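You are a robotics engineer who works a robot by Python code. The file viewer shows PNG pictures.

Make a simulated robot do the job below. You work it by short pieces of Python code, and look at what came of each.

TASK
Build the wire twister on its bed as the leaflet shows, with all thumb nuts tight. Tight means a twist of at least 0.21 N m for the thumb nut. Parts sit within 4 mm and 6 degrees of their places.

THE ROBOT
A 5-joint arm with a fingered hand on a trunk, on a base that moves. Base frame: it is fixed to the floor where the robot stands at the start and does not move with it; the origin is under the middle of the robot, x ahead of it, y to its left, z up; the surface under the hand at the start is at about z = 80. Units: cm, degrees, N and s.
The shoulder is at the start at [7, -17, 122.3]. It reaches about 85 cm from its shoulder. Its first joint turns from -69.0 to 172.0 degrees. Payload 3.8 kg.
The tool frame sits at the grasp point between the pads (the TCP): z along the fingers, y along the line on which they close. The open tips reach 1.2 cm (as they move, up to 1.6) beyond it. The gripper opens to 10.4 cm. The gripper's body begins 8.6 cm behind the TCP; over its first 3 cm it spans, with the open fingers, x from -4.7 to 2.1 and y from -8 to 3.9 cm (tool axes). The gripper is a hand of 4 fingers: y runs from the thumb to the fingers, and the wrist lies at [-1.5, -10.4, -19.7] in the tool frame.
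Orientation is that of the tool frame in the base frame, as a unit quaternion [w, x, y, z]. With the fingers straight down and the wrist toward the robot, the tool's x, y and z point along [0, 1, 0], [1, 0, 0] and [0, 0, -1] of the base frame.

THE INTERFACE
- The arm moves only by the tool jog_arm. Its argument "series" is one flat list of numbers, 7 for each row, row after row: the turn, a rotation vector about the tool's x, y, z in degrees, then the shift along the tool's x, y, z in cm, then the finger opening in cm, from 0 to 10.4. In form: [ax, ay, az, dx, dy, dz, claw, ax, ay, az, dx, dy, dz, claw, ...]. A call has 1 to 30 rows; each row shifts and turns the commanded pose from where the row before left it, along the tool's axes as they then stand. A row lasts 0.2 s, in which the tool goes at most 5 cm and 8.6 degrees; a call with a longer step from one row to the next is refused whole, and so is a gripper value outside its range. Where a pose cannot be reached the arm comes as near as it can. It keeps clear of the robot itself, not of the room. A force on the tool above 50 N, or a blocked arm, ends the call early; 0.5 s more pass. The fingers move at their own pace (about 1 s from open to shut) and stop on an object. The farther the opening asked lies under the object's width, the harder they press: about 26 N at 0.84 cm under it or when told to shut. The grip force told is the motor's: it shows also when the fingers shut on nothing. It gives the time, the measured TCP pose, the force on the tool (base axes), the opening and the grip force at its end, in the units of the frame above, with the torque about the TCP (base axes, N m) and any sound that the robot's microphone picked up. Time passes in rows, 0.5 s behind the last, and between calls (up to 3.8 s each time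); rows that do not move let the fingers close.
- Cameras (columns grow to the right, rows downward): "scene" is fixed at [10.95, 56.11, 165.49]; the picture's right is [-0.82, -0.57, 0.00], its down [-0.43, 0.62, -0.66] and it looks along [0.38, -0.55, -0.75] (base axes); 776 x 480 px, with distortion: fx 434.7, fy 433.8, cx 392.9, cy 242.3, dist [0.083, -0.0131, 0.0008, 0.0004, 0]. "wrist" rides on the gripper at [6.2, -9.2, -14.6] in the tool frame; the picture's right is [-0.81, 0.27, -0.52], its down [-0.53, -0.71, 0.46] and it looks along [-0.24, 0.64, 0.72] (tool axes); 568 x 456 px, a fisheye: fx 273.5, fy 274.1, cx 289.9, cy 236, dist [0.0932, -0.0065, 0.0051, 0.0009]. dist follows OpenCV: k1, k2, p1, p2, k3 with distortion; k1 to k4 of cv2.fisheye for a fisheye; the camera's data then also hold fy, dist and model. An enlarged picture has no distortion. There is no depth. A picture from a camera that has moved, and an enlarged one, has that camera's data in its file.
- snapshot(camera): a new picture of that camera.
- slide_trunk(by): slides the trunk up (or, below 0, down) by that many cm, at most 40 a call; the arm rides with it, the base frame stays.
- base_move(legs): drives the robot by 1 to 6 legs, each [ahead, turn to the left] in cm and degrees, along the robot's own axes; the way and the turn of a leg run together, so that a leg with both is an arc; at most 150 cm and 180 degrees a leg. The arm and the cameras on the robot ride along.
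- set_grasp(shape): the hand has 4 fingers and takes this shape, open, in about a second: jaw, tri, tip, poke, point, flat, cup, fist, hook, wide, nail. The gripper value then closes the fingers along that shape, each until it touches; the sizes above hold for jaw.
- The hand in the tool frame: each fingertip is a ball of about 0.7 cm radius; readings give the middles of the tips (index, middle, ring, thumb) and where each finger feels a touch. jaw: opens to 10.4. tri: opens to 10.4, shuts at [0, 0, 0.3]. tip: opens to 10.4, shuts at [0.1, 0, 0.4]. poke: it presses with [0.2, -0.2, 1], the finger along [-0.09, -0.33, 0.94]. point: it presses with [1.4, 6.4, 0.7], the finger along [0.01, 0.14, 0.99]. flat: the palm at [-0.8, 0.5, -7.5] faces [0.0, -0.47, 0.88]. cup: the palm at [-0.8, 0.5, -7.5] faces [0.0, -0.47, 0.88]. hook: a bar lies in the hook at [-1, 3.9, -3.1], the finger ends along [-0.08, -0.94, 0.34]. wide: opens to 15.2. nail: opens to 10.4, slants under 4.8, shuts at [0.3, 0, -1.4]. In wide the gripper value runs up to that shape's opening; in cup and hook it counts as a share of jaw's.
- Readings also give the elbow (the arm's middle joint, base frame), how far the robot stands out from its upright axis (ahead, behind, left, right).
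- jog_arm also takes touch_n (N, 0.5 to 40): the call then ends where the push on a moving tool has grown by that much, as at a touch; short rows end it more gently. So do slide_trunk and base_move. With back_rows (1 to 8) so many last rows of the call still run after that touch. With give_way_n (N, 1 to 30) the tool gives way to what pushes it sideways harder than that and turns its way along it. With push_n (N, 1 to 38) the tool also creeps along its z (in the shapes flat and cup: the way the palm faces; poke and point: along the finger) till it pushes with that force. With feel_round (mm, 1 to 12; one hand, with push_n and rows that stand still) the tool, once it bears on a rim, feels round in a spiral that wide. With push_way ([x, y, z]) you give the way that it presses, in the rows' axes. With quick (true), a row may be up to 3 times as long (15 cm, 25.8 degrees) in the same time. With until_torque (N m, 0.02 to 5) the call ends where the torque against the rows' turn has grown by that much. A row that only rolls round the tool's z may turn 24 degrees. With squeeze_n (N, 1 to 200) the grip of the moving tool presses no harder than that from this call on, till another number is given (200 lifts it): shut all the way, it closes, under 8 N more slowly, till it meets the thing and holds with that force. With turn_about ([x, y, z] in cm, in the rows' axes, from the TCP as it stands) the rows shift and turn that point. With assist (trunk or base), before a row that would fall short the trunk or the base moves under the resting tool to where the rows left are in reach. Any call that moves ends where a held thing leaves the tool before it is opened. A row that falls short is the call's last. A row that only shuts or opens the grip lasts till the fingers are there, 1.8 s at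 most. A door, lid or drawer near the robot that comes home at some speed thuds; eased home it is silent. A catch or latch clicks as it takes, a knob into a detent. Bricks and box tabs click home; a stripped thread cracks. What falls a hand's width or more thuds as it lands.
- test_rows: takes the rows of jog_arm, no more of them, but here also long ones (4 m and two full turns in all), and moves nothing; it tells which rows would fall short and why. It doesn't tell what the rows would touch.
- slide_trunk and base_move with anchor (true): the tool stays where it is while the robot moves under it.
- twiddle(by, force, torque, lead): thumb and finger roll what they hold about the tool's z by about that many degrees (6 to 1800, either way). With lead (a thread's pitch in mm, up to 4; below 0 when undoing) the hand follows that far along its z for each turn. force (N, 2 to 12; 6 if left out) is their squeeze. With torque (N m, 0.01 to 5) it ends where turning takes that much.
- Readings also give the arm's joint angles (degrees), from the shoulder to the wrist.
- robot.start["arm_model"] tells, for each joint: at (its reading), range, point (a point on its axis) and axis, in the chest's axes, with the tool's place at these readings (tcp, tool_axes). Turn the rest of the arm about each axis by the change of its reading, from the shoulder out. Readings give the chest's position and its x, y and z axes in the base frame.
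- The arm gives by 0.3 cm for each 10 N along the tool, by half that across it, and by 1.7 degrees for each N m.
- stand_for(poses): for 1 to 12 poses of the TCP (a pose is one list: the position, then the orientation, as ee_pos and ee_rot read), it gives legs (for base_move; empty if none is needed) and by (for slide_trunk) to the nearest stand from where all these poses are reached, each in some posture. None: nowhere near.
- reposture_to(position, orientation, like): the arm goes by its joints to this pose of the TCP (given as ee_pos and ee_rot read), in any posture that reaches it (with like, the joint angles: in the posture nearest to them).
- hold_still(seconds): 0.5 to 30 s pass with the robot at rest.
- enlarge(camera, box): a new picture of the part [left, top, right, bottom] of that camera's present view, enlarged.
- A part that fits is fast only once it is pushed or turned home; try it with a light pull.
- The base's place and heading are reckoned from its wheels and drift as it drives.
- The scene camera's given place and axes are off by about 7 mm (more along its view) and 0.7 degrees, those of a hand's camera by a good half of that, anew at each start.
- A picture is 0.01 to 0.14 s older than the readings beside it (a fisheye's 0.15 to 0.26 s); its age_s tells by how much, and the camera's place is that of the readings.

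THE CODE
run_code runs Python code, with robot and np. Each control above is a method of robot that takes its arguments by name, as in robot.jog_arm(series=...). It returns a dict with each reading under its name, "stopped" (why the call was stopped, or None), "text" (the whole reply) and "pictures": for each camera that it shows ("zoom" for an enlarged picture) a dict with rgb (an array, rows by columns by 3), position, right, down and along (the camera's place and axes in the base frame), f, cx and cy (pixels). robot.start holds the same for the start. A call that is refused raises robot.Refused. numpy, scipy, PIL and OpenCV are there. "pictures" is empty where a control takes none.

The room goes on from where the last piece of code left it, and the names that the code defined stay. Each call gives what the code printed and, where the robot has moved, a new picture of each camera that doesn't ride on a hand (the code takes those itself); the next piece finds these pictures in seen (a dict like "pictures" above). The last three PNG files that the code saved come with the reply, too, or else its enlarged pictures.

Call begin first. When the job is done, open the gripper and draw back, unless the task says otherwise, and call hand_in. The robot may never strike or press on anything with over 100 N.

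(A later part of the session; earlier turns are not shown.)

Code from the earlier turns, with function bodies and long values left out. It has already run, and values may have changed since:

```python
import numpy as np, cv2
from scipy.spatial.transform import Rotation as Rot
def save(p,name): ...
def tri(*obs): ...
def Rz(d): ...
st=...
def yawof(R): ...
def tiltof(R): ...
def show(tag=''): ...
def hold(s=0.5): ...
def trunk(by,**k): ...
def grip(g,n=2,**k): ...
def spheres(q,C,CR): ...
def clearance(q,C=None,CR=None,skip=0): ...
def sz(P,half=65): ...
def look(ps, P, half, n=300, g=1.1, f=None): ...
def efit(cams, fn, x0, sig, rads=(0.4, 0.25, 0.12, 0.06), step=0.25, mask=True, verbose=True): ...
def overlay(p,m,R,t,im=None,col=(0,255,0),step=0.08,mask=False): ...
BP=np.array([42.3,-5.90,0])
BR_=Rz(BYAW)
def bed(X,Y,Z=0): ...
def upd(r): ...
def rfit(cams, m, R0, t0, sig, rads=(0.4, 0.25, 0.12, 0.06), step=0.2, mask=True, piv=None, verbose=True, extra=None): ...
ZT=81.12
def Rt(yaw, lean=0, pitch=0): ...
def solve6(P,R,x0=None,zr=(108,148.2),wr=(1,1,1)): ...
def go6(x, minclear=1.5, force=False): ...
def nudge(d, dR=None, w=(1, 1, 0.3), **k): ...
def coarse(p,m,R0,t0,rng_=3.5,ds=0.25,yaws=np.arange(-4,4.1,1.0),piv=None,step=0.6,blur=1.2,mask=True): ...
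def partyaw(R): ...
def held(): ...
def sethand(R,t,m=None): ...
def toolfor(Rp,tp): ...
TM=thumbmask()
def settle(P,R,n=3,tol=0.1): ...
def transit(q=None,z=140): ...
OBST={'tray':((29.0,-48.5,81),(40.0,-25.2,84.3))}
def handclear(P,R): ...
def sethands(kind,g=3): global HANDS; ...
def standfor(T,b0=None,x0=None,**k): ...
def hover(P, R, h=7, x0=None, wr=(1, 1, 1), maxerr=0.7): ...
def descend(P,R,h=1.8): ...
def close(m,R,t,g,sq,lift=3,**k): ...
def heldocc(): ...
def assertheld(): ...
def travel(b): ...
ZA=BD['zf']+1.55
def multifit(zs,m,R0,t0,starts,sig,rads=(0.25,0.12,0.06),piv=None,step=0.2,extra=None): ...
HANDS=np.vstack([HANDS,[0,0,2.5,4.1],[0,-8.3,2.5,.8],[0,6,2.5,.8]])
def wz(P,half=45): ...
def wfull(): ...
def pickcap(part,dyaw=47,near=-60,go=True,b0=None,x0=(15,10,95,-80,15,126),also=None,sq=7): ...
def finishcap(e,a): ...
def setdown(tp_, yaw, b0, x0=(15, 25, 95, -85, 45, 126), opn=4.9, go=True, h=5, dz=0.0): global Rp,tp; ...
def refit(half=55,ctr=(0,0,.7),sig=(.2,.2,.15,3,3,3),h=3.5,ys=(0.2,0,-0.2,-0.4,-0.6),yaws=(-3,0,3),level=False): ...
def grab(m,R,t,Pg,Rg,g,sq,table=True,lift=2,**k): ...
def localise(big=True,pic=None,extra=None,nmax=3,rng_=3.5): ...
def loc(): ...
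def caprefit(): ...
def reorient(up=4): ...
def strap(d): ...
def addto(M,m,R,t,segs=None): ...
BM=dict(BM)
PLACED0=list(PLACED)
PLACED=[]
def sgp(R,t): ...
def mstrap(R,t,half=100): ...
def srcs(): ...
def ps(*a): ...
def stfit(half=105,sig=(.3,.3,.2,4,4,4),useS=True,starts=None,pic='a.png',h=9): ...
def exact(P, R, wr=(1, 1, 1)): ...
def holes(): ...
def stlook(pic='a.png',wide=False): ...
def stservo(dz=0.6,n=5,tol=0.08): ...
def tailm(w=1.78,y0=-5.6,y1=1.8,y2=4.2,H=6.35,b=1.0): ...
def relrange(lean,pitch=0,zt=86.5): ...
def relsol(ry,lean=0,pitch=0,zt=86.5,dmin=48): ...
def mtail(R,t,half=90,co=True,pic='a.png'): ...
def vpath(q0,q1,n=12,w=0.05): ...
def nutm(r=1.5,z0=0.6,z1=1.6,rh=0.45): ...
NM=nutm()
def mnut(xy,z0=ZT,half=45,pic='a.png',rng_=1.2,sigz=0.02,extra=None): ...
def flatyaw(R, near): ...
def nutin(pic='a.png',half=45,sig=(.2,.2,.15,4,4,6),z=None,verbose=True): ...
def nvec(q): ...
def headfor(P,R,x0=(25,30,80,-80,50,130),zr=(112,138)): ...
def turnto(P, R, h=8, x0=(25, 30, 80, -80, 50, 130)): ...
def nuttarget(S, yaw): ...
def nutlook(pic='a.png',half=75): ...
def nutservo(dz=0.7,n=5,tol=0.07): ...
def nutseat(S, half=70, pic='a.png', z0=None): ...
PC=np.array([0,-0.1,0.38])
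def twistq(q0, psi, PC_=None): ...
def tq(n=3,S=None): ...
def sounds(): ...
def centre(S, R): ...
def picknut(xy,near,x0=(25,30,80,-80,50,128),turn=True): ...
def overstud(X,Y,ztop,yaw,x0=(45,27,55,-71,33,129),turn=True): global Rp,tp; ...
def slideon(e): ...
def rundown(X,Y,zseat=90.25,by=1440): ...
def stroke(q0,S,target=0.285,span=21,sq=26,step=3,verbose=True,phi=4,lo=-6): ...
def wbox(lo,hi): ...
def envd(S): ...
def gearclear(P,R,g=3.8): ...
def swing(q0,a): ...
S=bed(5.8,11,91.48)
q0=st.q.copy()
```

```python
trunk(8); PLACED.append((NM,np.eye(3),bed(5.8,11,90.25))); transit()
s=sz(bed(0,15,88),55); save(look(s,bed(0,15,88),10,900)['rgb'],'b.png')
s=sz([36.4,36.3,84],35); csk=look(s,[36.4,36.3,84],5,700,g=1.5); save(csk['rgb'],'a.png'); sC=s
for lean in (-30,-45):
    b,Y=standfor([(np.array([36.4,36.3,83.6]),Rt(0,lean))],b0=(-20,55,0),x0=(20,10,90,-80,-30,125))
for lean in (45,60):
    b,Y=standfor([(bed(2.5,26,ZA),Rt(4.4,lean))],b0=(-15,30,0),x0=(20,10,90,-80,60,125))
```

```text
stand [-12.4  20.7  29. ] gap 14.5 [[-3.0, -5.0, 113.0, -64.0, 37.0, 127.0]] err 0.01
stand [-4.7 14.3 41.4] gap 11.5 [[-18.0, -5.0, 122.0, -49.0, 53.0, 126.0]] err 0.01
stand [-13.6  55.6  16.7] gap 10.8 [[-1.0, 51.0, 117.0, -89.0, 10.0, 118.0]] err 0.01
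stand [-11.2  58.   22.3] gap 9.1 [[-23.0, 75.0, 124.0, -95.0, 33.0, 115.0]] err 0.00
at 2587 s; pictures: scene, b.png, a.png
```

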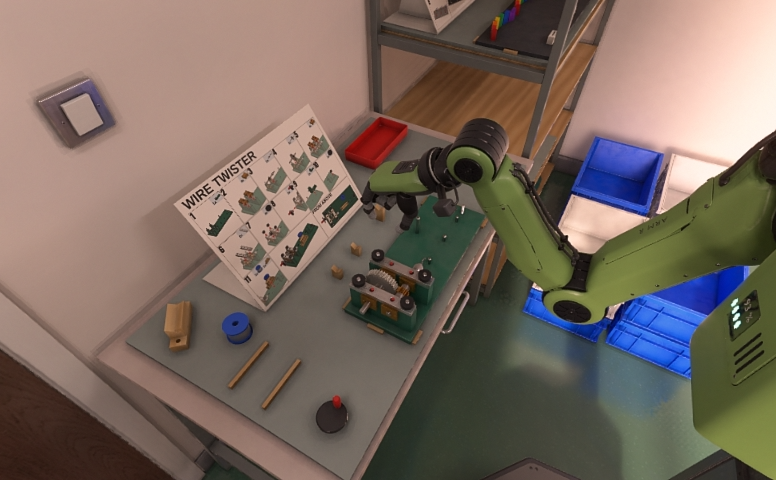

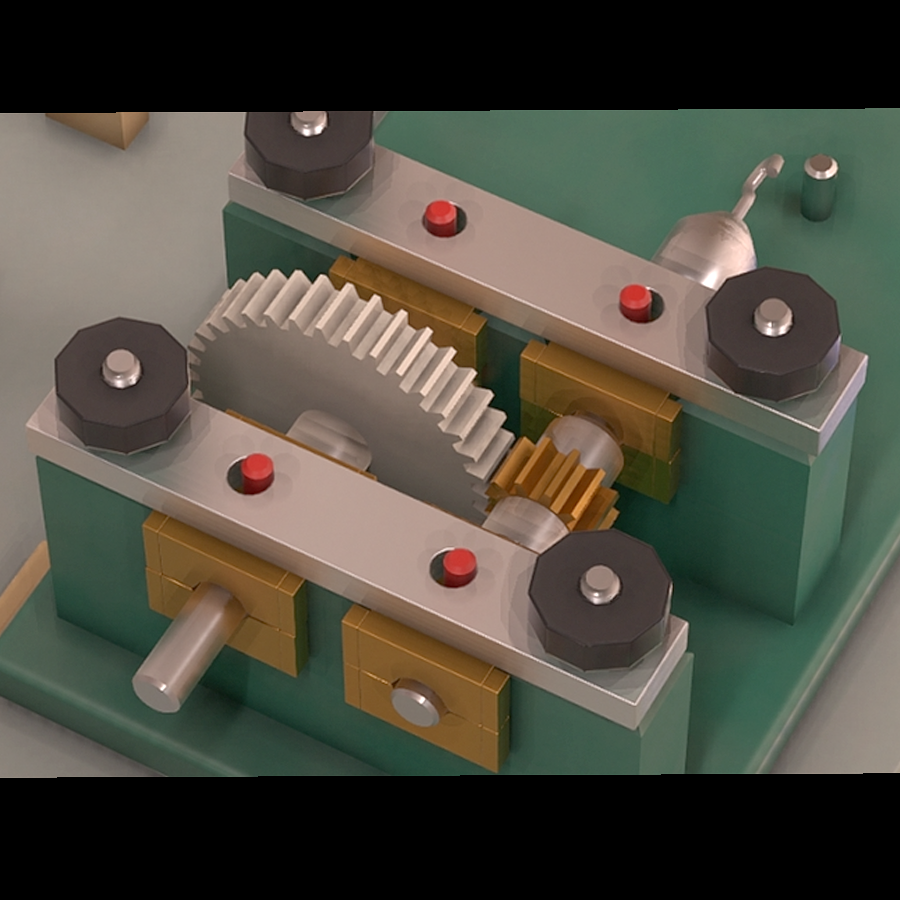

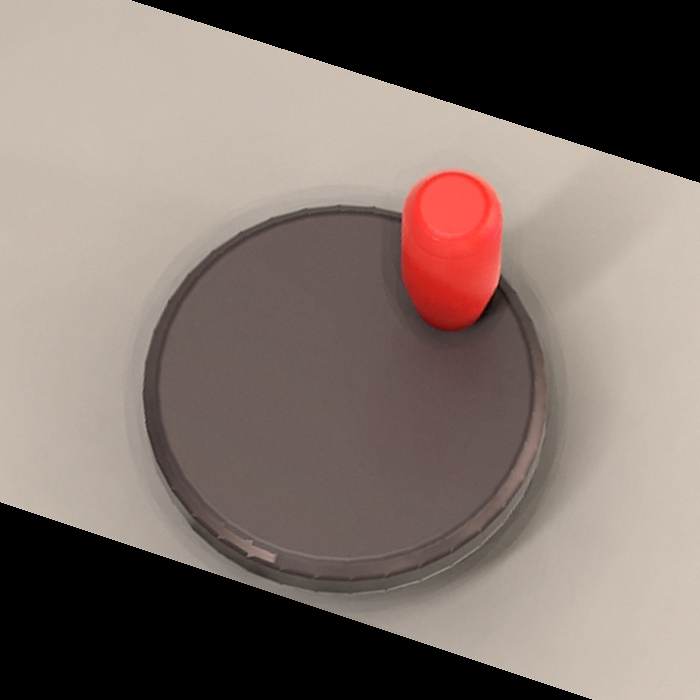

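```python
for X in (5.8,-5.8):
    for Y_ in (11,19):
        BM['boxes']=BM['boxes']+[((X-1.05,Y_-1.05,90.85),(X+1.05,Y_+1.05,91.85)),((X-1.38,Y_-.45,90.85),(X+1.38,Y_+.45,91.85)),((X-.45,Y_-1.38,90.85),(X+.45,Y_+1.38,91.85))]
PLACED0+=PLACED; PLACED.clear()
OBST['shaft']=((2,20,87.2),(3,23.5,88.2))
grip(7.4,2,squeeze_n=7); sethands('tip',7.4); print(st.tips)
Pg=np.array([36.4,36.3,83.6]); Rg=Rt(15,-46)
b,Y=standfor([(Pg,Rg)],b0=(-12,15,40),x0=(-10,0,115,-55,50,126))
S_=spheres(Y[0][:5],np.r_[b[:2],Y[0][5]],Rz(b[2])); print({k:(round(float(v.min()),1),int(v.argmin())) for k,v in envd(S_).items() if v.min()<12})
```

```text
[[ 0.    4.38  0.39]
 [-0.78 -0.26 -4.77]
 [-2.44 -0.67 -5.48]
 [-0.05 -4.54  0.32]]
stand [-1.  -1.2 55.9] gap 9.0 [[-7.0, -5.0, 111.0, -48.0, 54.0, 126.0]] err 0.01
{'table': (1.4, 9), 'ped': (1.9, 19), 'gear': (9.3, 19), 'ped2': (2.4, 19), 'shaft': (8.1, 18)}
at 2589 s; pictures: scene
```

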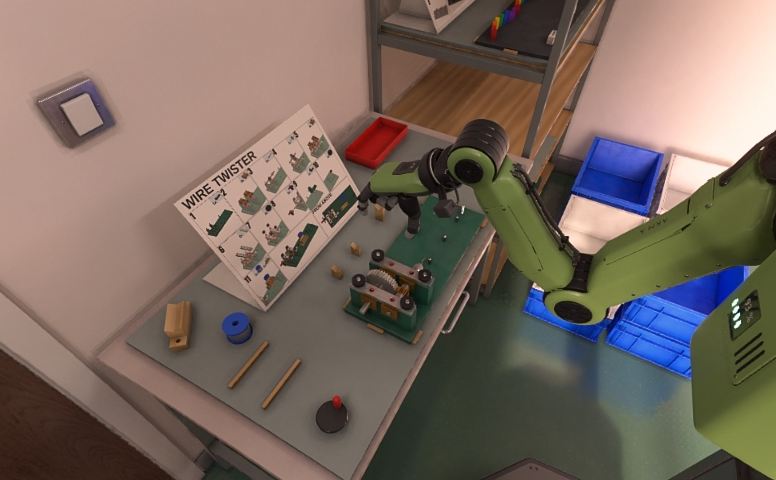

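```python
Rg=Rt(5,-46); b,Y=standfor([(Pg,Rg)],b0=(-10,10,45),x0=(-10,0,115,-55,50,126))
S_=spheres(Y[0][:5],np.r_[b[:2],Y[0][5]],Rz(b[2])); print({k:(round(float(v.min()),1),int(v.argmin())) for k,v in envd(S_).items() if v.min()<12})
travel(b); x=hover(Pg,Rg,h=16,x0=Y[0]); hold(); show(); localise(big=False)
VZ=[wz([36.4,36.3,84],55)]; trunk(-8); hold(); VZ.append(wz([36.4,36.3,84],70)); show()
save(np.hstack([look(z,[36.4,36.3,84],5,600,g=1.5)['rgb'] for z in VZ]),'a.png')
```

```text
stand [-8.7  4.1 45.6] gap 16.3 [[-3.0, -5.0, 105.0, -47.0, 54.0, 127.0]] err 0.00
{'table': (1.4, 9), 'ped': (4.4, 19), 'ped2': (4.8, 19), 'shaft': (9.2, 13)}
legs [[0.0, 71.7], [-29.1, 0.0], [0.0, -36.8], [16.0, 0.0]] clear 16
base at [-8.714  4.704 46.376] goal [-8.678  4.075 45.554]
leaf n 649 dx [-0.015 -0.483  0.    -0.696] med 0.41 base [-8.95   4.734 45.68 ]
 P [36.48  36.447 99.3  ] yaw 5.0 tilt 46.0 q [ -0.3  -4.4 116.7 -60.5  54.6] zc 136.1 F [ 0.  -0.3 -0.1] gap 7.13 gf 0.1 
no bed views
 P [36.379 36.196 91.365] yaw 4.9 tilt 45.9 q [ -0.3  -4.4 116.9 -60.7  54.7] zc 127.9 F [-0.1 -0.1 -0.3] gap 7.13 gf 0.1
at 2605 s; pictures: scene, a.png
```

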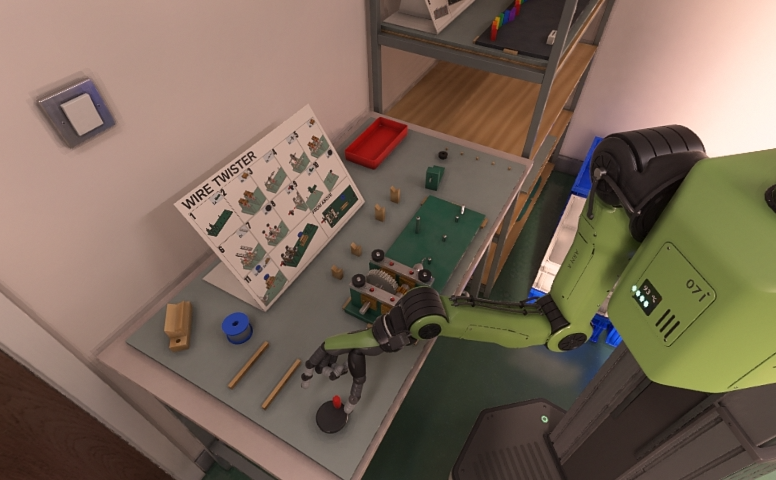

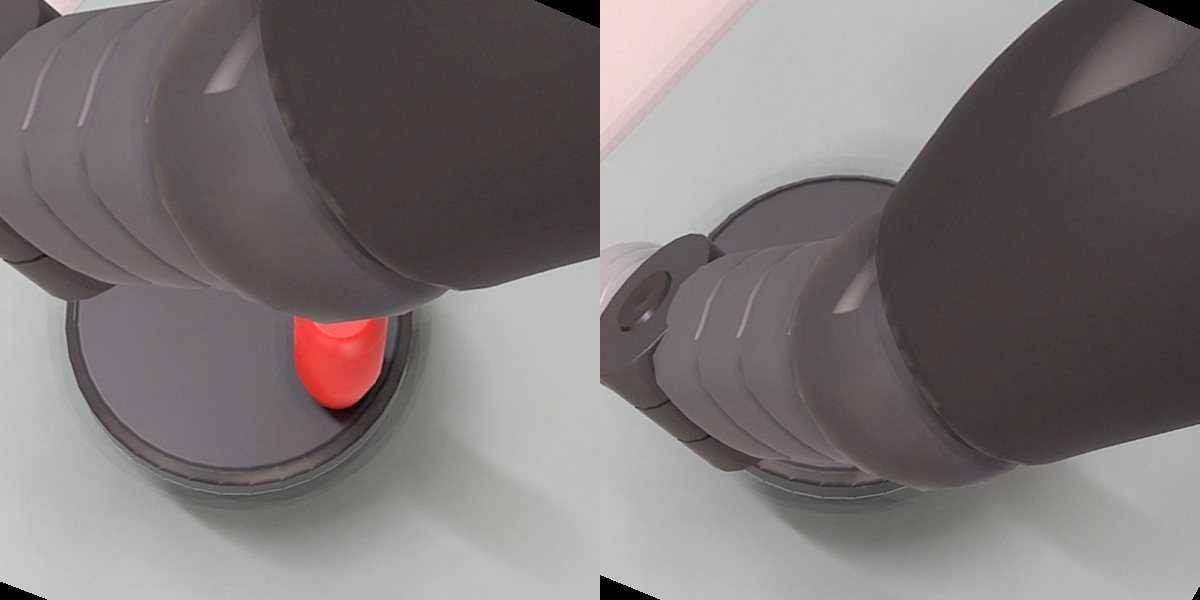

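```python
VZ=[]
for d in [(2,-8,14),(-9,-7,4),(0,-6,7)]:
    x,e=solve6(Pg+d,Rg,wr=(0.15,0.15,0.15)); print(x.round(0),e.round(1)); go6(x); hold(); VZ.append(wz([36.4,36.3,84],75))
save(np.hstack([look(z,[36.4,36.3,84.5],5,500,g=1.5)['rgb'] for z in VZ]),'a.png')
```

```text
[-11.   6. 101. -33.  64. 147.] [-0.   0.  -0.  -1.5 -2.3 -4. ]
[-23.  -8. 111. -33.  50. 136.] [-0.   0.   0.  -0.5 -0.3 -0.7]
!! P [30.455 29.157 97.99 ] yaw 3.8 tilt 45.3 q [-19.3  -3.4 107.9 -32.1  54.7] zc 147.1 F [0.5 0.6 0.1] gap 7.13 gf 0.2 out of reach, approached as far as the arm can: row 4 (row 4: the arm would meet the robot's body; short by 1.2 cm and 0.0 degrees)
[-10.   2.  96. -29.  60. 142.] [-0.   0.  -0.  -1.2 -1.4 -2.7]
at 2619 s; pictures: scene, a.png
```

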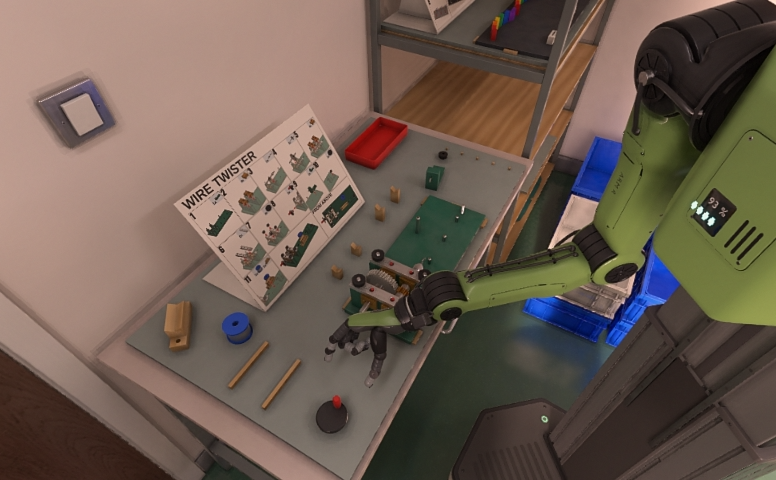

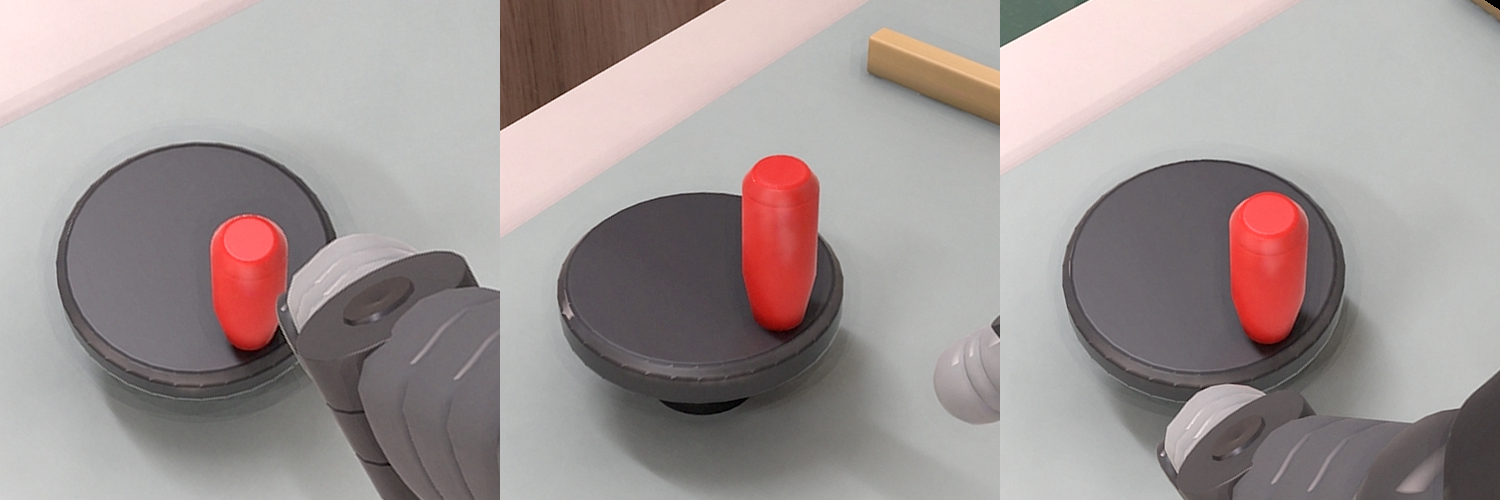

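```python
ps('efit','visible','hidden')
cs3=[look(z,[36.4,36.3,84.5],5,500,g=1.5) for z in VZ]
print(tri((cs3[0],(250,239)),(cs3[1],(282,173)),(cs3[2],(273,213))))
print(tri((cs3[0],(250,239)),(cs3[1],(282,173)),(cs3[2],(273,213)),(csk,(452,203))))
```

```text
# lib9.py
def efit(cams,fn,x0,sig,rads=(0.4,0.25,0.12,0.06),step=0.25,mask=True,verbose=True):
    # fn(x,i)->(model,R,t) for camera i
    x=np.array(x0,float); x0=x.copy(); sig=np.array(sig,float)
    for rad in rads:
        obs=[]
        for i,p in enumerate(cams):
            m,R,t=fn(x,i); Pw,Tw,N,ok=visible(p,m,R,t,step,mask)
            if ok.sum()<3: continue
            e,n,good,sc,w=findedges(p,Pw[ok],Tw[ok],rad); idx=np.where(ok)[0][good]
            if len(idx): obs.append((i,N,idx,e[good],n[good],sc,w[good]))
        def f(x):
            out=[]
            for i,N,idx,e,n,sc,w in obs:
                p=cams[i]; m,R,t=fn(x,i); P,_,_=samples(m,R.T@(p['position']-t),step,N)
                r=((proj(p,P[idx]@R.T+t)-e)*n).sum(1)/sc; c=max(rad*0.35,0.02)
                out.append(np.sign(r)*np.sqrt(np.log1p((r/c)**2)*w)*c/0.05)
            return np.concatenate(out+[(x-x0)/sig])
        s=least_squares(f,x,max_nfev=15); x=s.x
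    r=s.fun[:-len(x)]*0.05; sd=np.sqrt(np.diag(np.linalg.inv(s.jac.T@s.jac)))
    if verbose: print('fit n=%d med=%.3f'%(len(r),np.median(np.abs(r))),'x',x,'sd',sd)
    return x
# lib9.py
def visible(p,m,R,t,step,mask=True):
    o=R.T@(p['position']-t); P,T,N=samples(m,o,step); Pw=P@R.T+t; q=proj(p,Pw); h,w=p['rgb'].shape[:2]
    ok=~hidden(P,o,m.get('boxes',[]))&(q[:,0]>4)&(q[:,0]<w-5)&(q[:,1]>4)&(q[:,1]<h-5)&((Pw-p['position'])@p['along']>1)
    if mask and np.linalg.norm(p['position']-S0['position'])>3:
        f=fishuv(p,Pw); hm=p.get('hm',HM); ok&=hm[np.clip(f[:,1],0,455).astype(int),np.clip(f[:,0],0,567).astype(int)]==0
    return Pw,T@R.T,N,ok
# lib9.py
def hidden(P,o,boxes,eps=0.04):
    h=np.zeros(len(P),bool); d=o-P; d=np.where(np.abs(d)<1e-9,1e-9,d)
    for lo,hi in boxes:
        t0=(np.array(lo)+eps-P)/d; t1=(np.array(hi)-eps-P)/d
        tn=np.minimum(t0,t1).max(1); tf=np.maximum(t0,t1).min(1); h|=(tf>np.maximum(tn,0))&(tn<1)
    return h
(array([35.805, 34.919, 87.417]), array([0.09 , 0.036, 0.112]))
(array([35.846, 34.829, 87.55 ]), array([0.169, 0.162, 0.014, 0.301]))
at 2619 s; pictures: none, as the robot has not moved
```

```python
def discboxes(r,z0,z1,cx=0,cy=0,n=7):
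    return [((cx-r*np.cos(a),cy-r*np.sin(a),z0),(cx+r*np.cos(a),cy+r*np.sin(a),z1)) for a in np.radians(np.linspace(12,78,n))]
def crankm(r=2.9,zt=2.8,ch=0.2,zb=1.8,rh=1.2,e=2.0,hr=0.72,H=6.3,rt=0.47,bore=False):
    m=dict(segs=[],circs=[((0,0,zt),(0,0,1),r-ch),((0,0,zt-ch),(0,0,1),r),((0,0,zb),(0,0,1),r),((0,0,0),(0,0,1),rh),((0,-e,H),(0,0,1),rt)],
        cyls=[((0,-e,zt+1.2),(0,-e,H-0.45),hr),((0,0,0),(0,0,zb),rh)],
        boxes=discboxes(r,zb,zt-ch)+discboxes(r-ch,zb,zt)+discboxes(rh,0,zb,n=4)+discboxes(hr*0.97,zt+0.3,H-0.3,0,-e,n=3))
    return m
def fn(x,i): return crankm(*x[3:12]),Rz(x[2]),np.array([x[0],x[1],ZT])
x0=[35.9,36.9,0,2.9,2.8,0.2,1.9,1.2,2.0,0.72,6.3,0.47]
R,t,info=coarse(VZ[2],crankm(),np.eye(3),np.array([35.9,36.9,ZT]),rng_=1.0,ds=0.08,yaws=np.arange(-12,12.1,3),step=0.15,blur=2); print(info,t)
x0[:3]=t[0],t[1],partyaw(R)-90
xx=efit(VZ,fn,x0,[1,1,10,.2,.3,.05,.3,.2,.2,.1,.3,.1],rads=(0.2,0.12,0.08,0.05),step=0.12)
CM,R,t=fn(xx,0); CK=(R,t)
save(np.hstack([overlay(look(z,t+[0,0,3.3],4.2,520,g=1.5),CM,R,t,col=(0,255,0)) for z in VZ]),'a.png')
```

```text
(0.9, 3.0, array([-0.12,  0.12])) [35.78 37.02 81.12]
fit n=987 med=0.017 x [35.672 36.976  5.197  2.874  2.857  0.163  2.053  1.238  1.979  0.695  6.262  0.476] sd [0.01  0.012 0.937 0.005 0.017 0.006 0.022 0.02  0.029 0.009 0.039 0.01 ]
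at 2619 s; pictures: a.png
```

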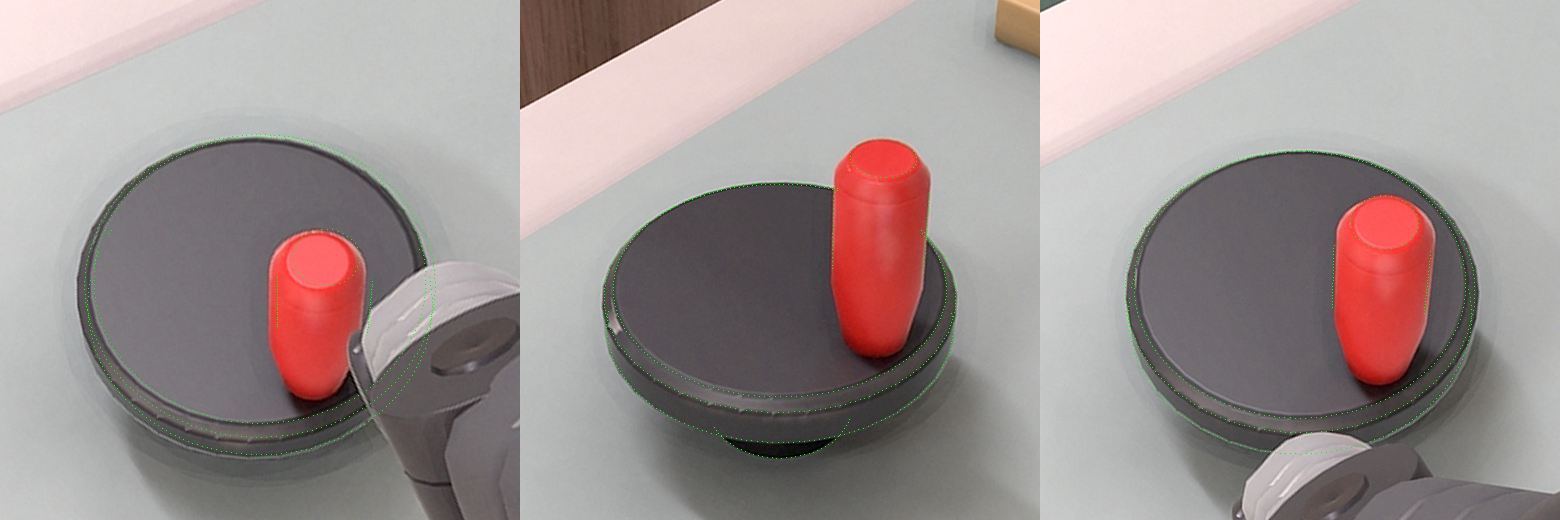

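```python
CM=crankm(2.88,2.82,0.18,2.02,1.22,2.0,0.7,6.27,0.475)
sethands('tip',6.8); print(HANDS.round(1).tolist())
R,t=CK
def handleclear(P,Rg,R,t):
    Hs=np.array([t+R@[0,-2,z] for z in np.linspace(3,5.8,12)]); S_=HANDS[:,:3]@Rg.T+P
    d=np.linalg.norm(S_[:,None]-Hs[None],axis=2).min(1)-HANDS[:,3]-0.7; return round(float(d.min()),2),int(d.argmin())
for lean in (-40,-46,-52):
  for yw in (-5,5,15):
    Rg=Rt(yw,lean); Pg=t+[0,0,2.32]-Rg@PC
    print(lean,yw,[handleclear(Pg+[0,0,h],Rg,R,t) for h in (0,1,2,3)],handclear(Pg,Rg))
```

```text
[[0.0, -4.2, 0.3, 0.8], [0.0, -5.4, -0.6, 0.8], [0.0, -5.3, -3.6, 1.3], [0.0, 4.2, 0.4, 0.7], [0.0, 5.0, -1.1, 0.8], [0.0, 5.1, -3.4, 1.0], [0.0, 4.0, -7.0, 1.1], [-1.3, 0.5, -10.0, 2.6], [0.5, 2.0, -9.0, 1.5], [-3.2, 2.0, -9.0, 1.5], [-1.3, -3.0, -11.5, 3.2], [0.0, -3.5, -7.5, 1.7], [-1.5, -6.5, -14.5, 3.8], [-1.5, -10.4, -19.7, 4.6], [6.5, -10.0, -15.5, 2.1], [-1.0, 2.4, -3.6, 1.0], [-1.0, 0.9, -3.6, 0.8], [-1.0, -0.3, -4.6, 0.8], [-2.8, 2.4, -3.6, 1.0], [-2.7, 0.9, -3.9, 0.8], [-2.6, -0.7, -5.3, 0.8], [-2.9, 3.0, -6.5, 1.1]]
-40 -5 [(-0.05, 16), (-0.05, 16), (0.21, 16), (0.89, 16)] {'table': (1.5, 3)}
-40 5 [(0.11, 16), (0.11, 16), (0.35, 16), (0.99, 16)] {'table': (1.5, 3)}
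-40 15 [(0.36, 16), (0.36, 16), (0.57, 16), (1.16, 16)] {'table': (1.5, 3), 'ped': (4.5, 13), 'ped2': (5.0, 13)}
-46 -5 [(0.17, 16), (0.17, 16), (0.26, 16), (0.77, 16)] {'table': (1.5, 3)}
-46 5 [(0.3, 16), (0.3, 16), (0.38, 16), (0.87, 16)] {'table': (1.5, 3)}
-46 15 [(0.53, 16), (0.53, 16), (0.6, 16), (1.05, 16)] {'table': (1.5, 3), 'ped': (2.5, 13), 'ped2': (3.0, 13)}
-52 -5 [(0.35, 16), (0.35, 16), (0.36, 16), (0.69, 16)] {'table': (1.5, 3)}
-52 5 [(0.46, 16), (0.46, 16), (0.47, 16), (0.79, 16)] {'table': (1.5, 3), 'ped': (3.7, 13), 'ped2': (4.1, 13)}
-52 15 [(0.68, 16), (0.68, 16), (0.69, 16), (0.97, 16)] {'table': (1.5, 3), 'ped': (0.7, 13), 'ped2': (1.1, 13)}
at 2619 s; pictures: none, as the robot has not moved
```

```python
grip(6.9,2); Rg=Rt(7,-49); Pg=t+[0,0,2.32]-Rg@PC; print(handclear(Pg,Rg))
x=hover(Pg,Rg,h=7,x0=(-3,-5,108,-50,54,125),maxerr=1.5); show()
descend(Pg,Rg,h=3.5) if False else None
settle(np.r_[Pg[:2],st.P[2]],Rg,n=2); r=trunk(Pg[2]+1.2-st.P[2],touch_n=2); show(); hold()
z=wz(t+[0,0,3],95); R,t=rfit([z],CM,R,t,(1,1,0.02,0.001,0.001,5),rads=(0.3,0.15,0.06),step=0.12); print(t)
save(overlay(look(z,t+[0,0,3],6,600,g=1.4),CM,R,t),'a.png'); s=sz(t+[0,0,3],45); save(look(s,t+[0,0,3],7,700,g=1.4)['rgb'],'b.png')
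```

```text
{'table': (1.5, 3), 'ped': (3.8, 13), 'ped2': (4.2, 13)}
 P [35.698 36.565 90.441] yaw 6.2 tilt 48.4 q [ 12.3  -6.3 132.7 -87.   54.3] zc 113.3 F [-0.1  0.5 -0.9] gap 6.69 gf 0.1 
 P [35.844 36.676 85.011] yaw 5.8 tilt 48.7 q [ 12.8  -6.  132.6 -87.6  55.4] zc 107.7 F [0.7 0.  0.2] gap 6.76 gf 0.1 
fit n=76/78 med=0.011 in=0.55 dx [ 0.022  0.129  0.    -0.    -0.    -0.005]
[35.694 37.105 81.12 ]
at 2633 s; pictures: scene, a.png, b.png
```

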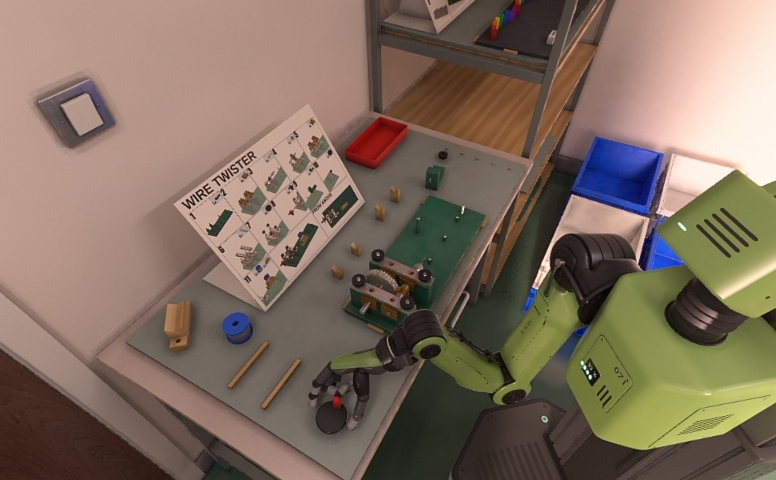

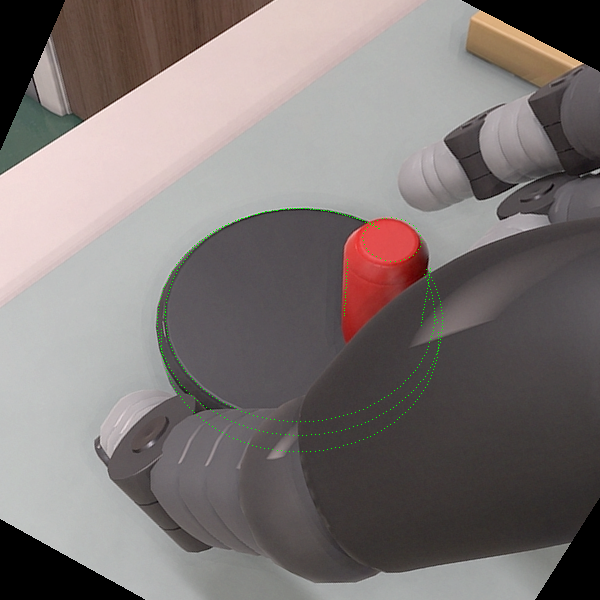

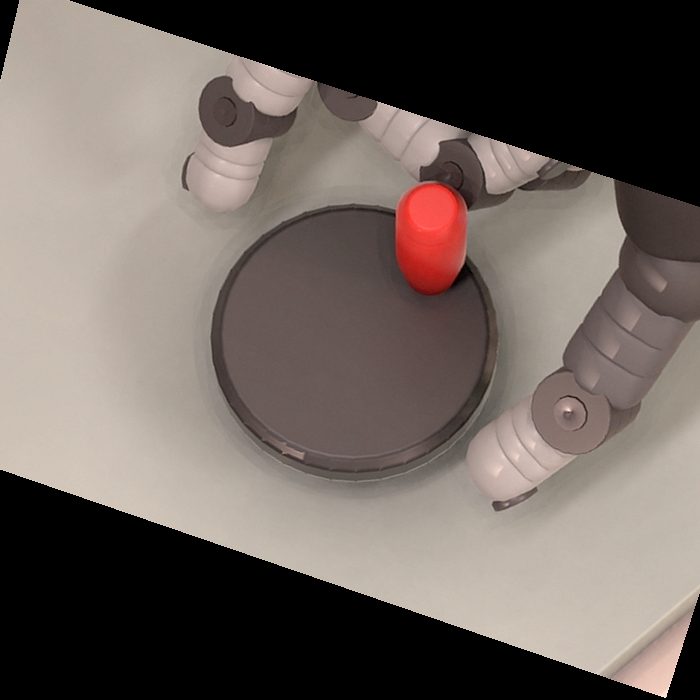

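```python
def crankoff():
    global R,t
    hold(); z=wz(t+[0,0,3],95); R,t=rfit([z],CM,R,t,(1,1,0.02,0.001,0.001,5),rads=(0.2,0.12,0.06),step=0.12,verbose=False)
    d=t+[0,0,2.32]-(st.P+st.R@PC); print('to go',d.round(2),'q %.2f'%st.fitq[3]); st.z=z; return d
d=crankoff(); nudge([d[0],d[1],0]); r=trunk(d[2],touch_n=2); show()
for i in range(4):
    d=crankoff()
    if np.abs(d).max()<0.1: break
    nudge(d)
show(); save(overlay(look(st.z,t+[0,0,3],6,600,g=1.4),CM,R,t),'a.png')
```

```text
to go [-0.08  0.24 -1.27] q 0.59
 P [35.825 36.901 83.721] yaw 5.8 tilt 48.7 q [ 12.7  -6.3 132.2 -87.2  55.2] zc 106.5 F [ 0.3 -0.1  0.5] gap 6.76 gf 0.1 
to go [-0.06  0.03 -0.03] q 0.43
 P [35.854 36.752 83.72 ] yaw 5.9 tilt 48.7 q [ 12.7  -6.3 132.2 -87.2  55.2] zc 106.5 F [-0.2  0.1  0.3] gap 6.76 gf 0.1
at 2636 s; pictures: scene, a.png
```

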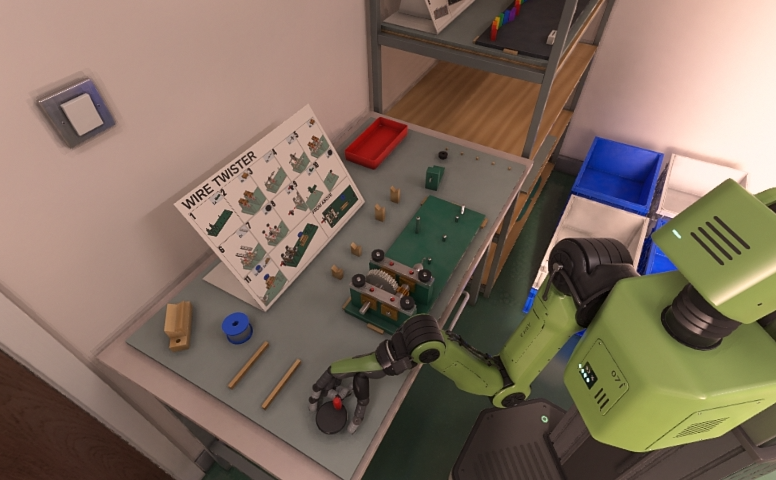

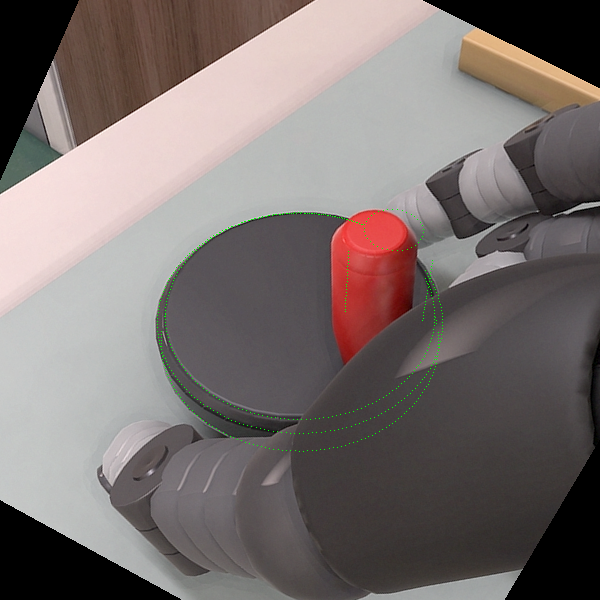

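```python
z=wz(t+[0,0,3],95)
R2,t2=multifit([z],CM,R,t,[np.r_[0,0,0,a,0,b] for a in (0,-4,-8) for b in (-10,0,10)],(.5,.5,0.1,5,5,10),rads=(0.25,0.12,0.06),piv=t,step=0.12); print(t2,np.degrees(Rot.from_matrix(R2).as_rotvec()),st.fitq)
save(overlay(look(z,t+[0,0,3],6,600,g=1.4),CM,R2,t2),'a.png'); s=sz(t+[0,0,3],45); save(look(s,t+[0,0,3],7,700,g=1.4)['rgb'],'b.png'); print(st.r['text'])
```

```text
[35.756 37.078 81.123] [-3.979 -2.036 -2.929] (104, np.int64(111), 0.006766977654331212, 0.7657657657657657)
time_s: 2636.3
ee_pos: [43.39, 41.6, 83.66]
ee_rot: [-0.325, 0.564, 0.715, 0.253]
wrist_force: [0.2, -0.5, 0.1]
mean force: [-0.22, 0.09, 0.26]
torque: [0.0, -0.03, 0.03]
finger_gap: 6.76
grip_force: 0.1
shape: tip
fingertips: [[-0.03, 4.12, 0.41], [-0.95, -0.26, -4.66], [-2.44, -0.67, -5.48], [0.03, -4.21, 0.22]]
joint angles: [12.7, -6.3, 0.0, 132.2, 0.0, -87.2, 55.2]
elbow: [24.15, 9.83, 74.17]
trunk travel left (down, up): [-51.5, 42.5]
robot x, y, heading: [3.37, 3.81, 53.5]
stands out: [58.6, 27.2, 30.9, 30.9]
chest position: [3.51, 3.72, 106.5]
chest axes: [[0.5953, 0.8035, 0.0], [-0.8035, 0.5953, 0.0001], [0.0001, -0.0001, 1.0]]
at 2636 s; pictures: a.png, b.png
```

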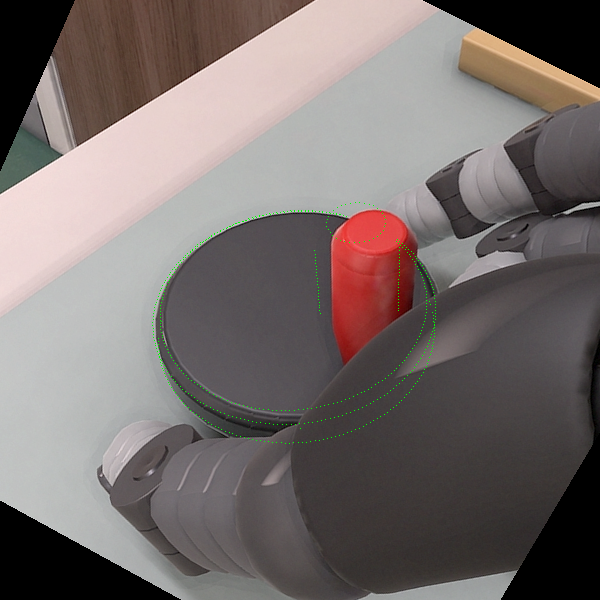

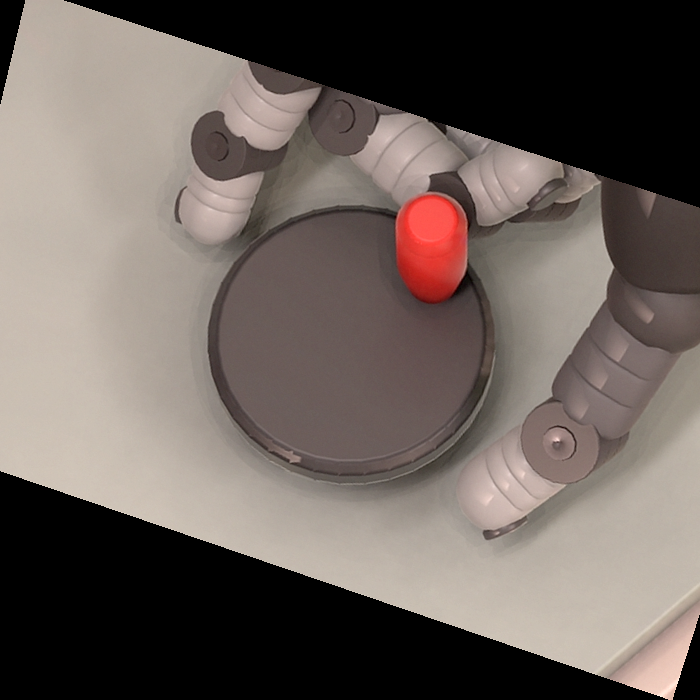

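```python
R=Rz(-6)@R
close(CM,R,t,0.0,8,lift=1.0); hold(2); show()
def crankin(pic='a.png',half=100,sig=(.2,.2,.2,4,4,6),z=None,verbose=True,wide=True):
    R,t=held(); c=t+R@[0,0,2.8]; z=wz(c,half) if z is None else z; R,t=held(); c=t+R@[0,0,2.32]
    sts=[np.r_[0,0,0,st.R[:,1]*a+R[:,2]*b] for a in ((-5,0,5) if wide else (0,)) for b in ((-8,0,8) if wide else (0,))]
    R,t=multifit([dict(z,hm=TM)],CM,R,t,sts,sig,rads=(0.25,0.12,0.06),piv=c,step=0.1); sethand(R,t,CM)
    c=t+R@[0,0,2.32]; st.im=overlay(look(z,c,6,640,g=1.5),CM,R,t,col=(0,255,0))
    if pic: save(st.im,pic)
    if verbose: print('crank in hand',(st.R.T@(c-st.P)).round(2),'axis in tool',st.Rh[:,2].round(3),'lean %.1f'%np.degrees(np.arctan2(st.Rh[0,2],-st.Rh[2,2])),'q %d %.2f'%(st.fitq[0],st.fitq[3]),'tips',st.tips[[0,1,3]].tolist())
crankin(); s=sz(t+[0,0,3],45); save(overlay(look(s,t+[0,0,3],7,700,g=1.4),CM,*held()),'b.png')
```

```text
closed P [35.843 36.888 83.711] yaw 5.8 tilt 48.7 q [ 12.7  -6.3 132.2 -87.2  55.2] zc 106.5 F [ 0.6 -0.  -0.1] gap 5.16 gf 7.8 touch: [[0.02, 2.92, 0.38], -, -, [-0.04, -2.79, 0.25]]
F [ 0.2  -0.19 -0.43] tips [[-0.02, 3.33, 0.38], [-0.79, -0.22, -5.74], [-2.51, -0.42, -6.56], [-0.05, -3.32, 0.3]]
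 P [35.72  36.945 84.681] yaw 5.9 tilt 48.6 q [ 13.1  -6.3 132.3 -87.7  55.2] zc 107.2 F [ 0.2 -0.2 -0.3] gap 5.11 gf 8.9 touch: [[-0.01, 2.81, 0.37], -, -, [0.09, -2.93, 0.23]]
crank in hand [ 0.11 -0.27  0.31] axis in tool [ 0.779 -0.013 -0.626] lean 51.2 q 239 0.62 tips [[-0.02, 3.33, 0.38], [-0.79, -0.22, -5.74], [0.09, -3.37, 0.35]]
at 2642 s; pictures: scene, a.png, b.png
```

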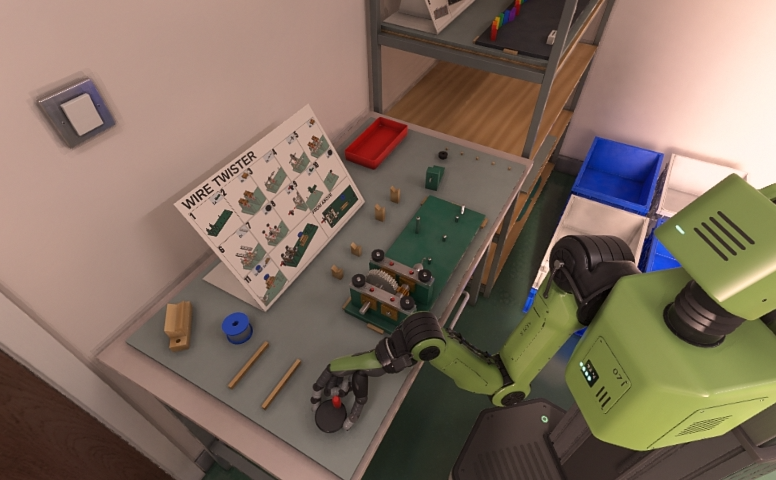

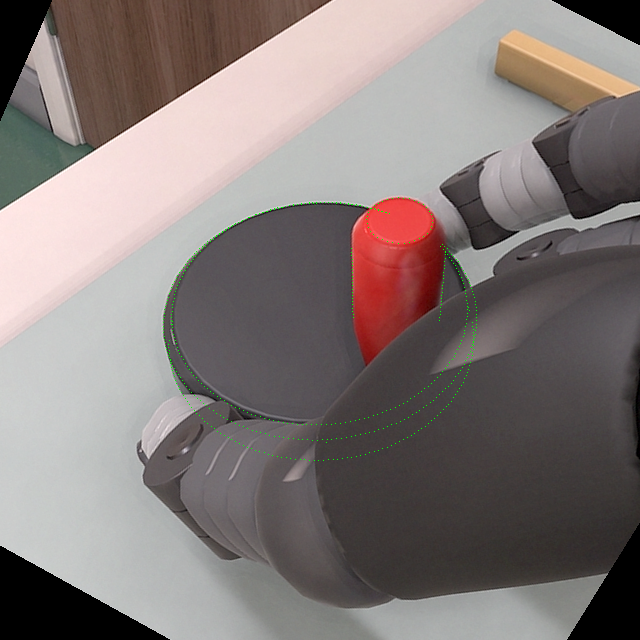

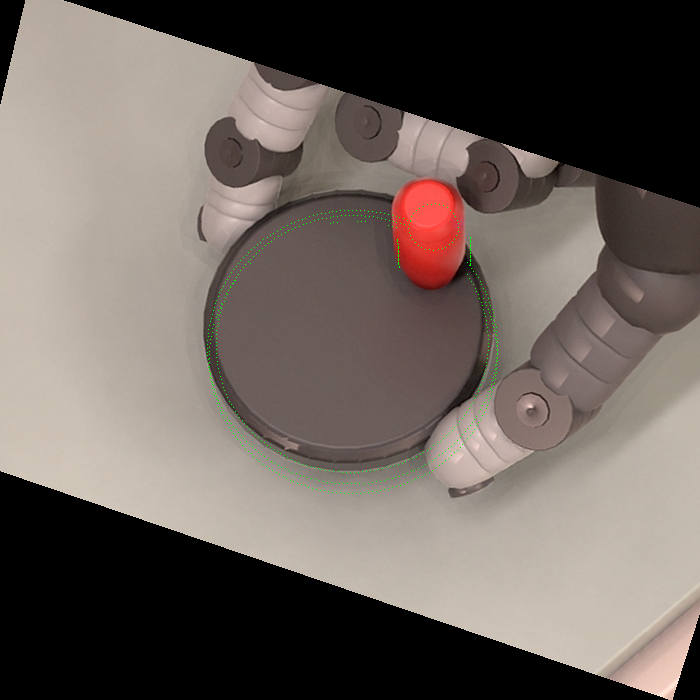

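```python
hold(6); crankin(wide=False)
RC=BR_@np.array([[1,0,0],[0,0,1],[0,-1,0]],float)
Rp=RC; tp=bed(2.5,23.46,ZA); P,R_=toolfor(Rp,tp); print(P,yawof(R_),tiltof(R_),handclear(P+BR_@[0,-1.8,0],R_))
for b0 in [(-13,56,15),(-20,45,0),(-20,60,-10),(-15,70,-20),(-25,50,25),(-10,35,0)]:
    b,Y=standfor([(P,R_)],b0=b0,x0=(0,45,110,-88,10,122),wb=0.03); n=nvec(Y[0][:5]); Rb=BR_.T@Rz(b[2]); print('    n pos',(Rb@n[:3]).round(2),'rot',(Rb@n[3:]).round(2), clearance(Y[0][:5],np.r_[b[:2],Y[0][5]],Rz(b[2])))
```

```text
crank in hand [ 0.09 -0.27  0.31] axis in tool [ 0.779 -0.019 -0.627] lean 51.2 q 238 0.62 tips [[-0.02, 3.33, 0.38], [-0.79, -0.22, -5.74], [-0.01, -3.44, 0.32]]
[43.126 20.142 87.946] 3.2947294214635874 39.724696826766866 {'ped': (2.1, 3), 'ped2': (2.6, 3), 'shaft': (2.6, 0)}
stand [-13.2  56.6  15.3] gap 10.6 [[2.0, 40.0, 100.0, -79.0, 3.0, 129.0]] err 0.00
    n pos [-0.33 -0.87  0.6 ] rot [0.9  0.22 0.37] (np.float64(3.29027299127147), 'shaft', 6)
stand [-15.   56.1   9. ] gap 12.2 [[25.0, 34.0, 107.0, -101.0, -16.0, 114.0]] err 0.02
    n pos [-0.66 -1.04  0.22] rot [ 0.83 -0.1   0.55] (np.float64(3.289394752331625), 'shaft', 6)
stand [-14.5  67.3  -3.7] gap 15.5 [[33.0, 26.0, 90.0, -84.0, -30.0, 117.0]] err 0.02
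    n pos [-0.68 -0.75  0.18] rot [ 0.76 -0.23  0.61] (np.float64(3.2914245578929684), 'shaft', 6)
stand [-10.4  74.9 -15.8] gap 15.6 [[37.0, 18.0, 79.0, -74.0, -40.0, 120.0]] err 0.01
    n pos [-0.65 -0.63  0.14] rot [ 0.69 -0.33  0.65] (np.float64(3.2919028494913922), 'shaft', 6)
stand [-24.6  50.6  25.6] gap 20.9 [[16.0, 41.0, 83.0, -79.0, 2.0, 126.0]] err 0.00
    n pos [-0.55 -0.83  0.5 ] rot [0.89 0.14 0.42] (np.float64(3.290704689193774), 'shaft', 6)
stand [-7.3 52.4 10.5] gap 4.0 [[10.0, 36.0, 125.0, -107.0, -6.0, 117.0]] err 0.03
    n pos [-0.51 -1.28  0.4 ] rot [0.88 0.03 0.47] (np.float64(3.2846638302715627), 'shaft', 6)
at 2648 s; pictures: scene, a.png
```

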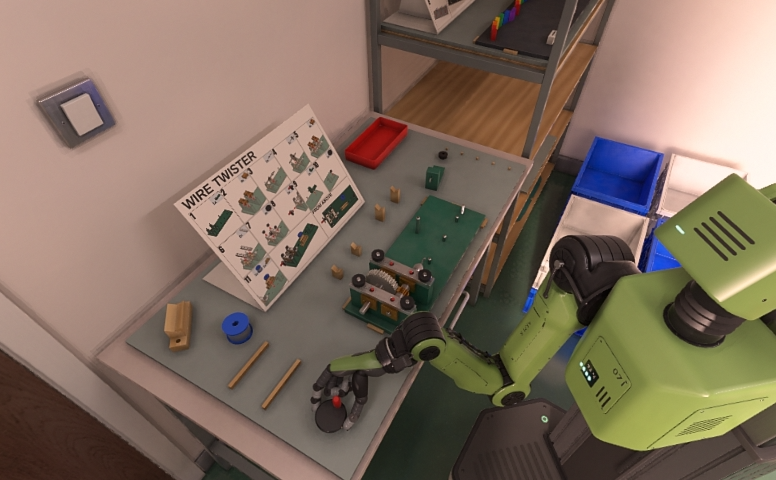

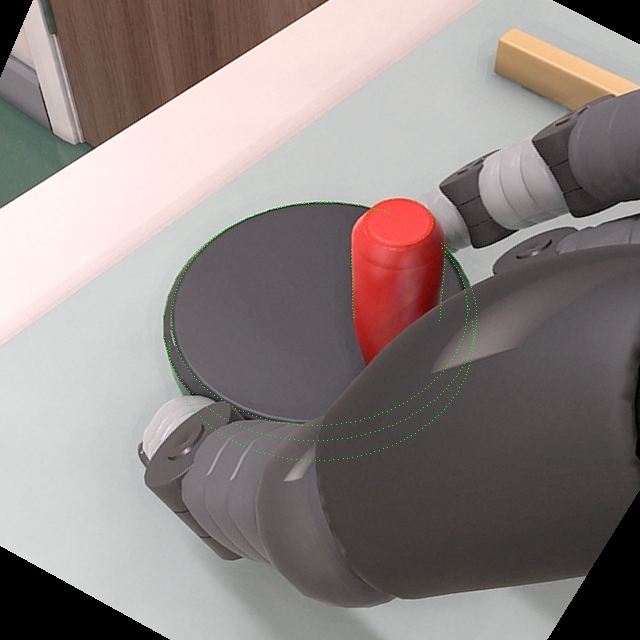

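```python
trunk(22); assertheld()
P,R_=toolfor(Rp,tp+BR_@[0,3,0]); b,Y=standfor([(P,R_)],b0=(-14,60,10),x0=(8,38,100,-85,0,125),wb=0.03)
travel(b); crankin(); P,R_=toolfor(Rp,tp+BR_@[0,4,0])
x=hover(P,R_,h=7,x0=Y[0]); hold(); localise(big=False,extra=heldocc()); crankin(wide=False); show()
w=wfull(); save(cv2.resize(overlay(w,BM,BR_,BP,step=0.3),None,fx=1.6,fy=1.6),'b.png')
```

```text
stand [-13.9  61.3  10.9] gap 12.6 [[9.0, 36.0, 100.0, -81.0, -5.0, 126.0]] err 0.00
legs [[0.0, 49.4], [56.8, 0.0], [0.0, -84.3]] clear 16
base at [-12.757  59.879  10.634] goal [-13.852  61.318  10.857]
leaf n 321 dx [1.004 1.342 0.    0.441] med 0.21 base [-12.399  60.85   11.068]
crank in hand [ 0.08 -0.25  0.37] axis in tool [ 0.769 -0.021 -0.639] lean 50.3 q 225 0.67 tips [[-0.09, 3.16, 0.49], [-0.79, -0.22, -5.74], [0.19, -3.44, 0.3]]
coarse (0.57, -0.5, array([-0.3 , -0.45])) loc q 1446 0.35 base [-12.408  61.096  11.247] Dz -0.07
crank in hand [ 0.11 -0.29  0.3 ] axis in tool [ 0.777 -0.011 -0.629] lean 51.0 q 237 0.73 tips [[-0.09, 3.16, 0.49], [-0.79, -0.22, -5.74], [0.19, -3.44, 0.3]]
 P [43.234 24.433 95.156] yaw 3.3 tilt 40.5 q [  8.   38.3 108.5 -88.   -3.6] zc 129.7 F [-0.3 -0.2 -0.6] gap 5.06 gf 8.2 touch: [[-0.01, 2.89, 0.44], -, -, [0.12, -2.76, 0.32]]
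at 2674 s; pictures: scene, a.png, b.png
```

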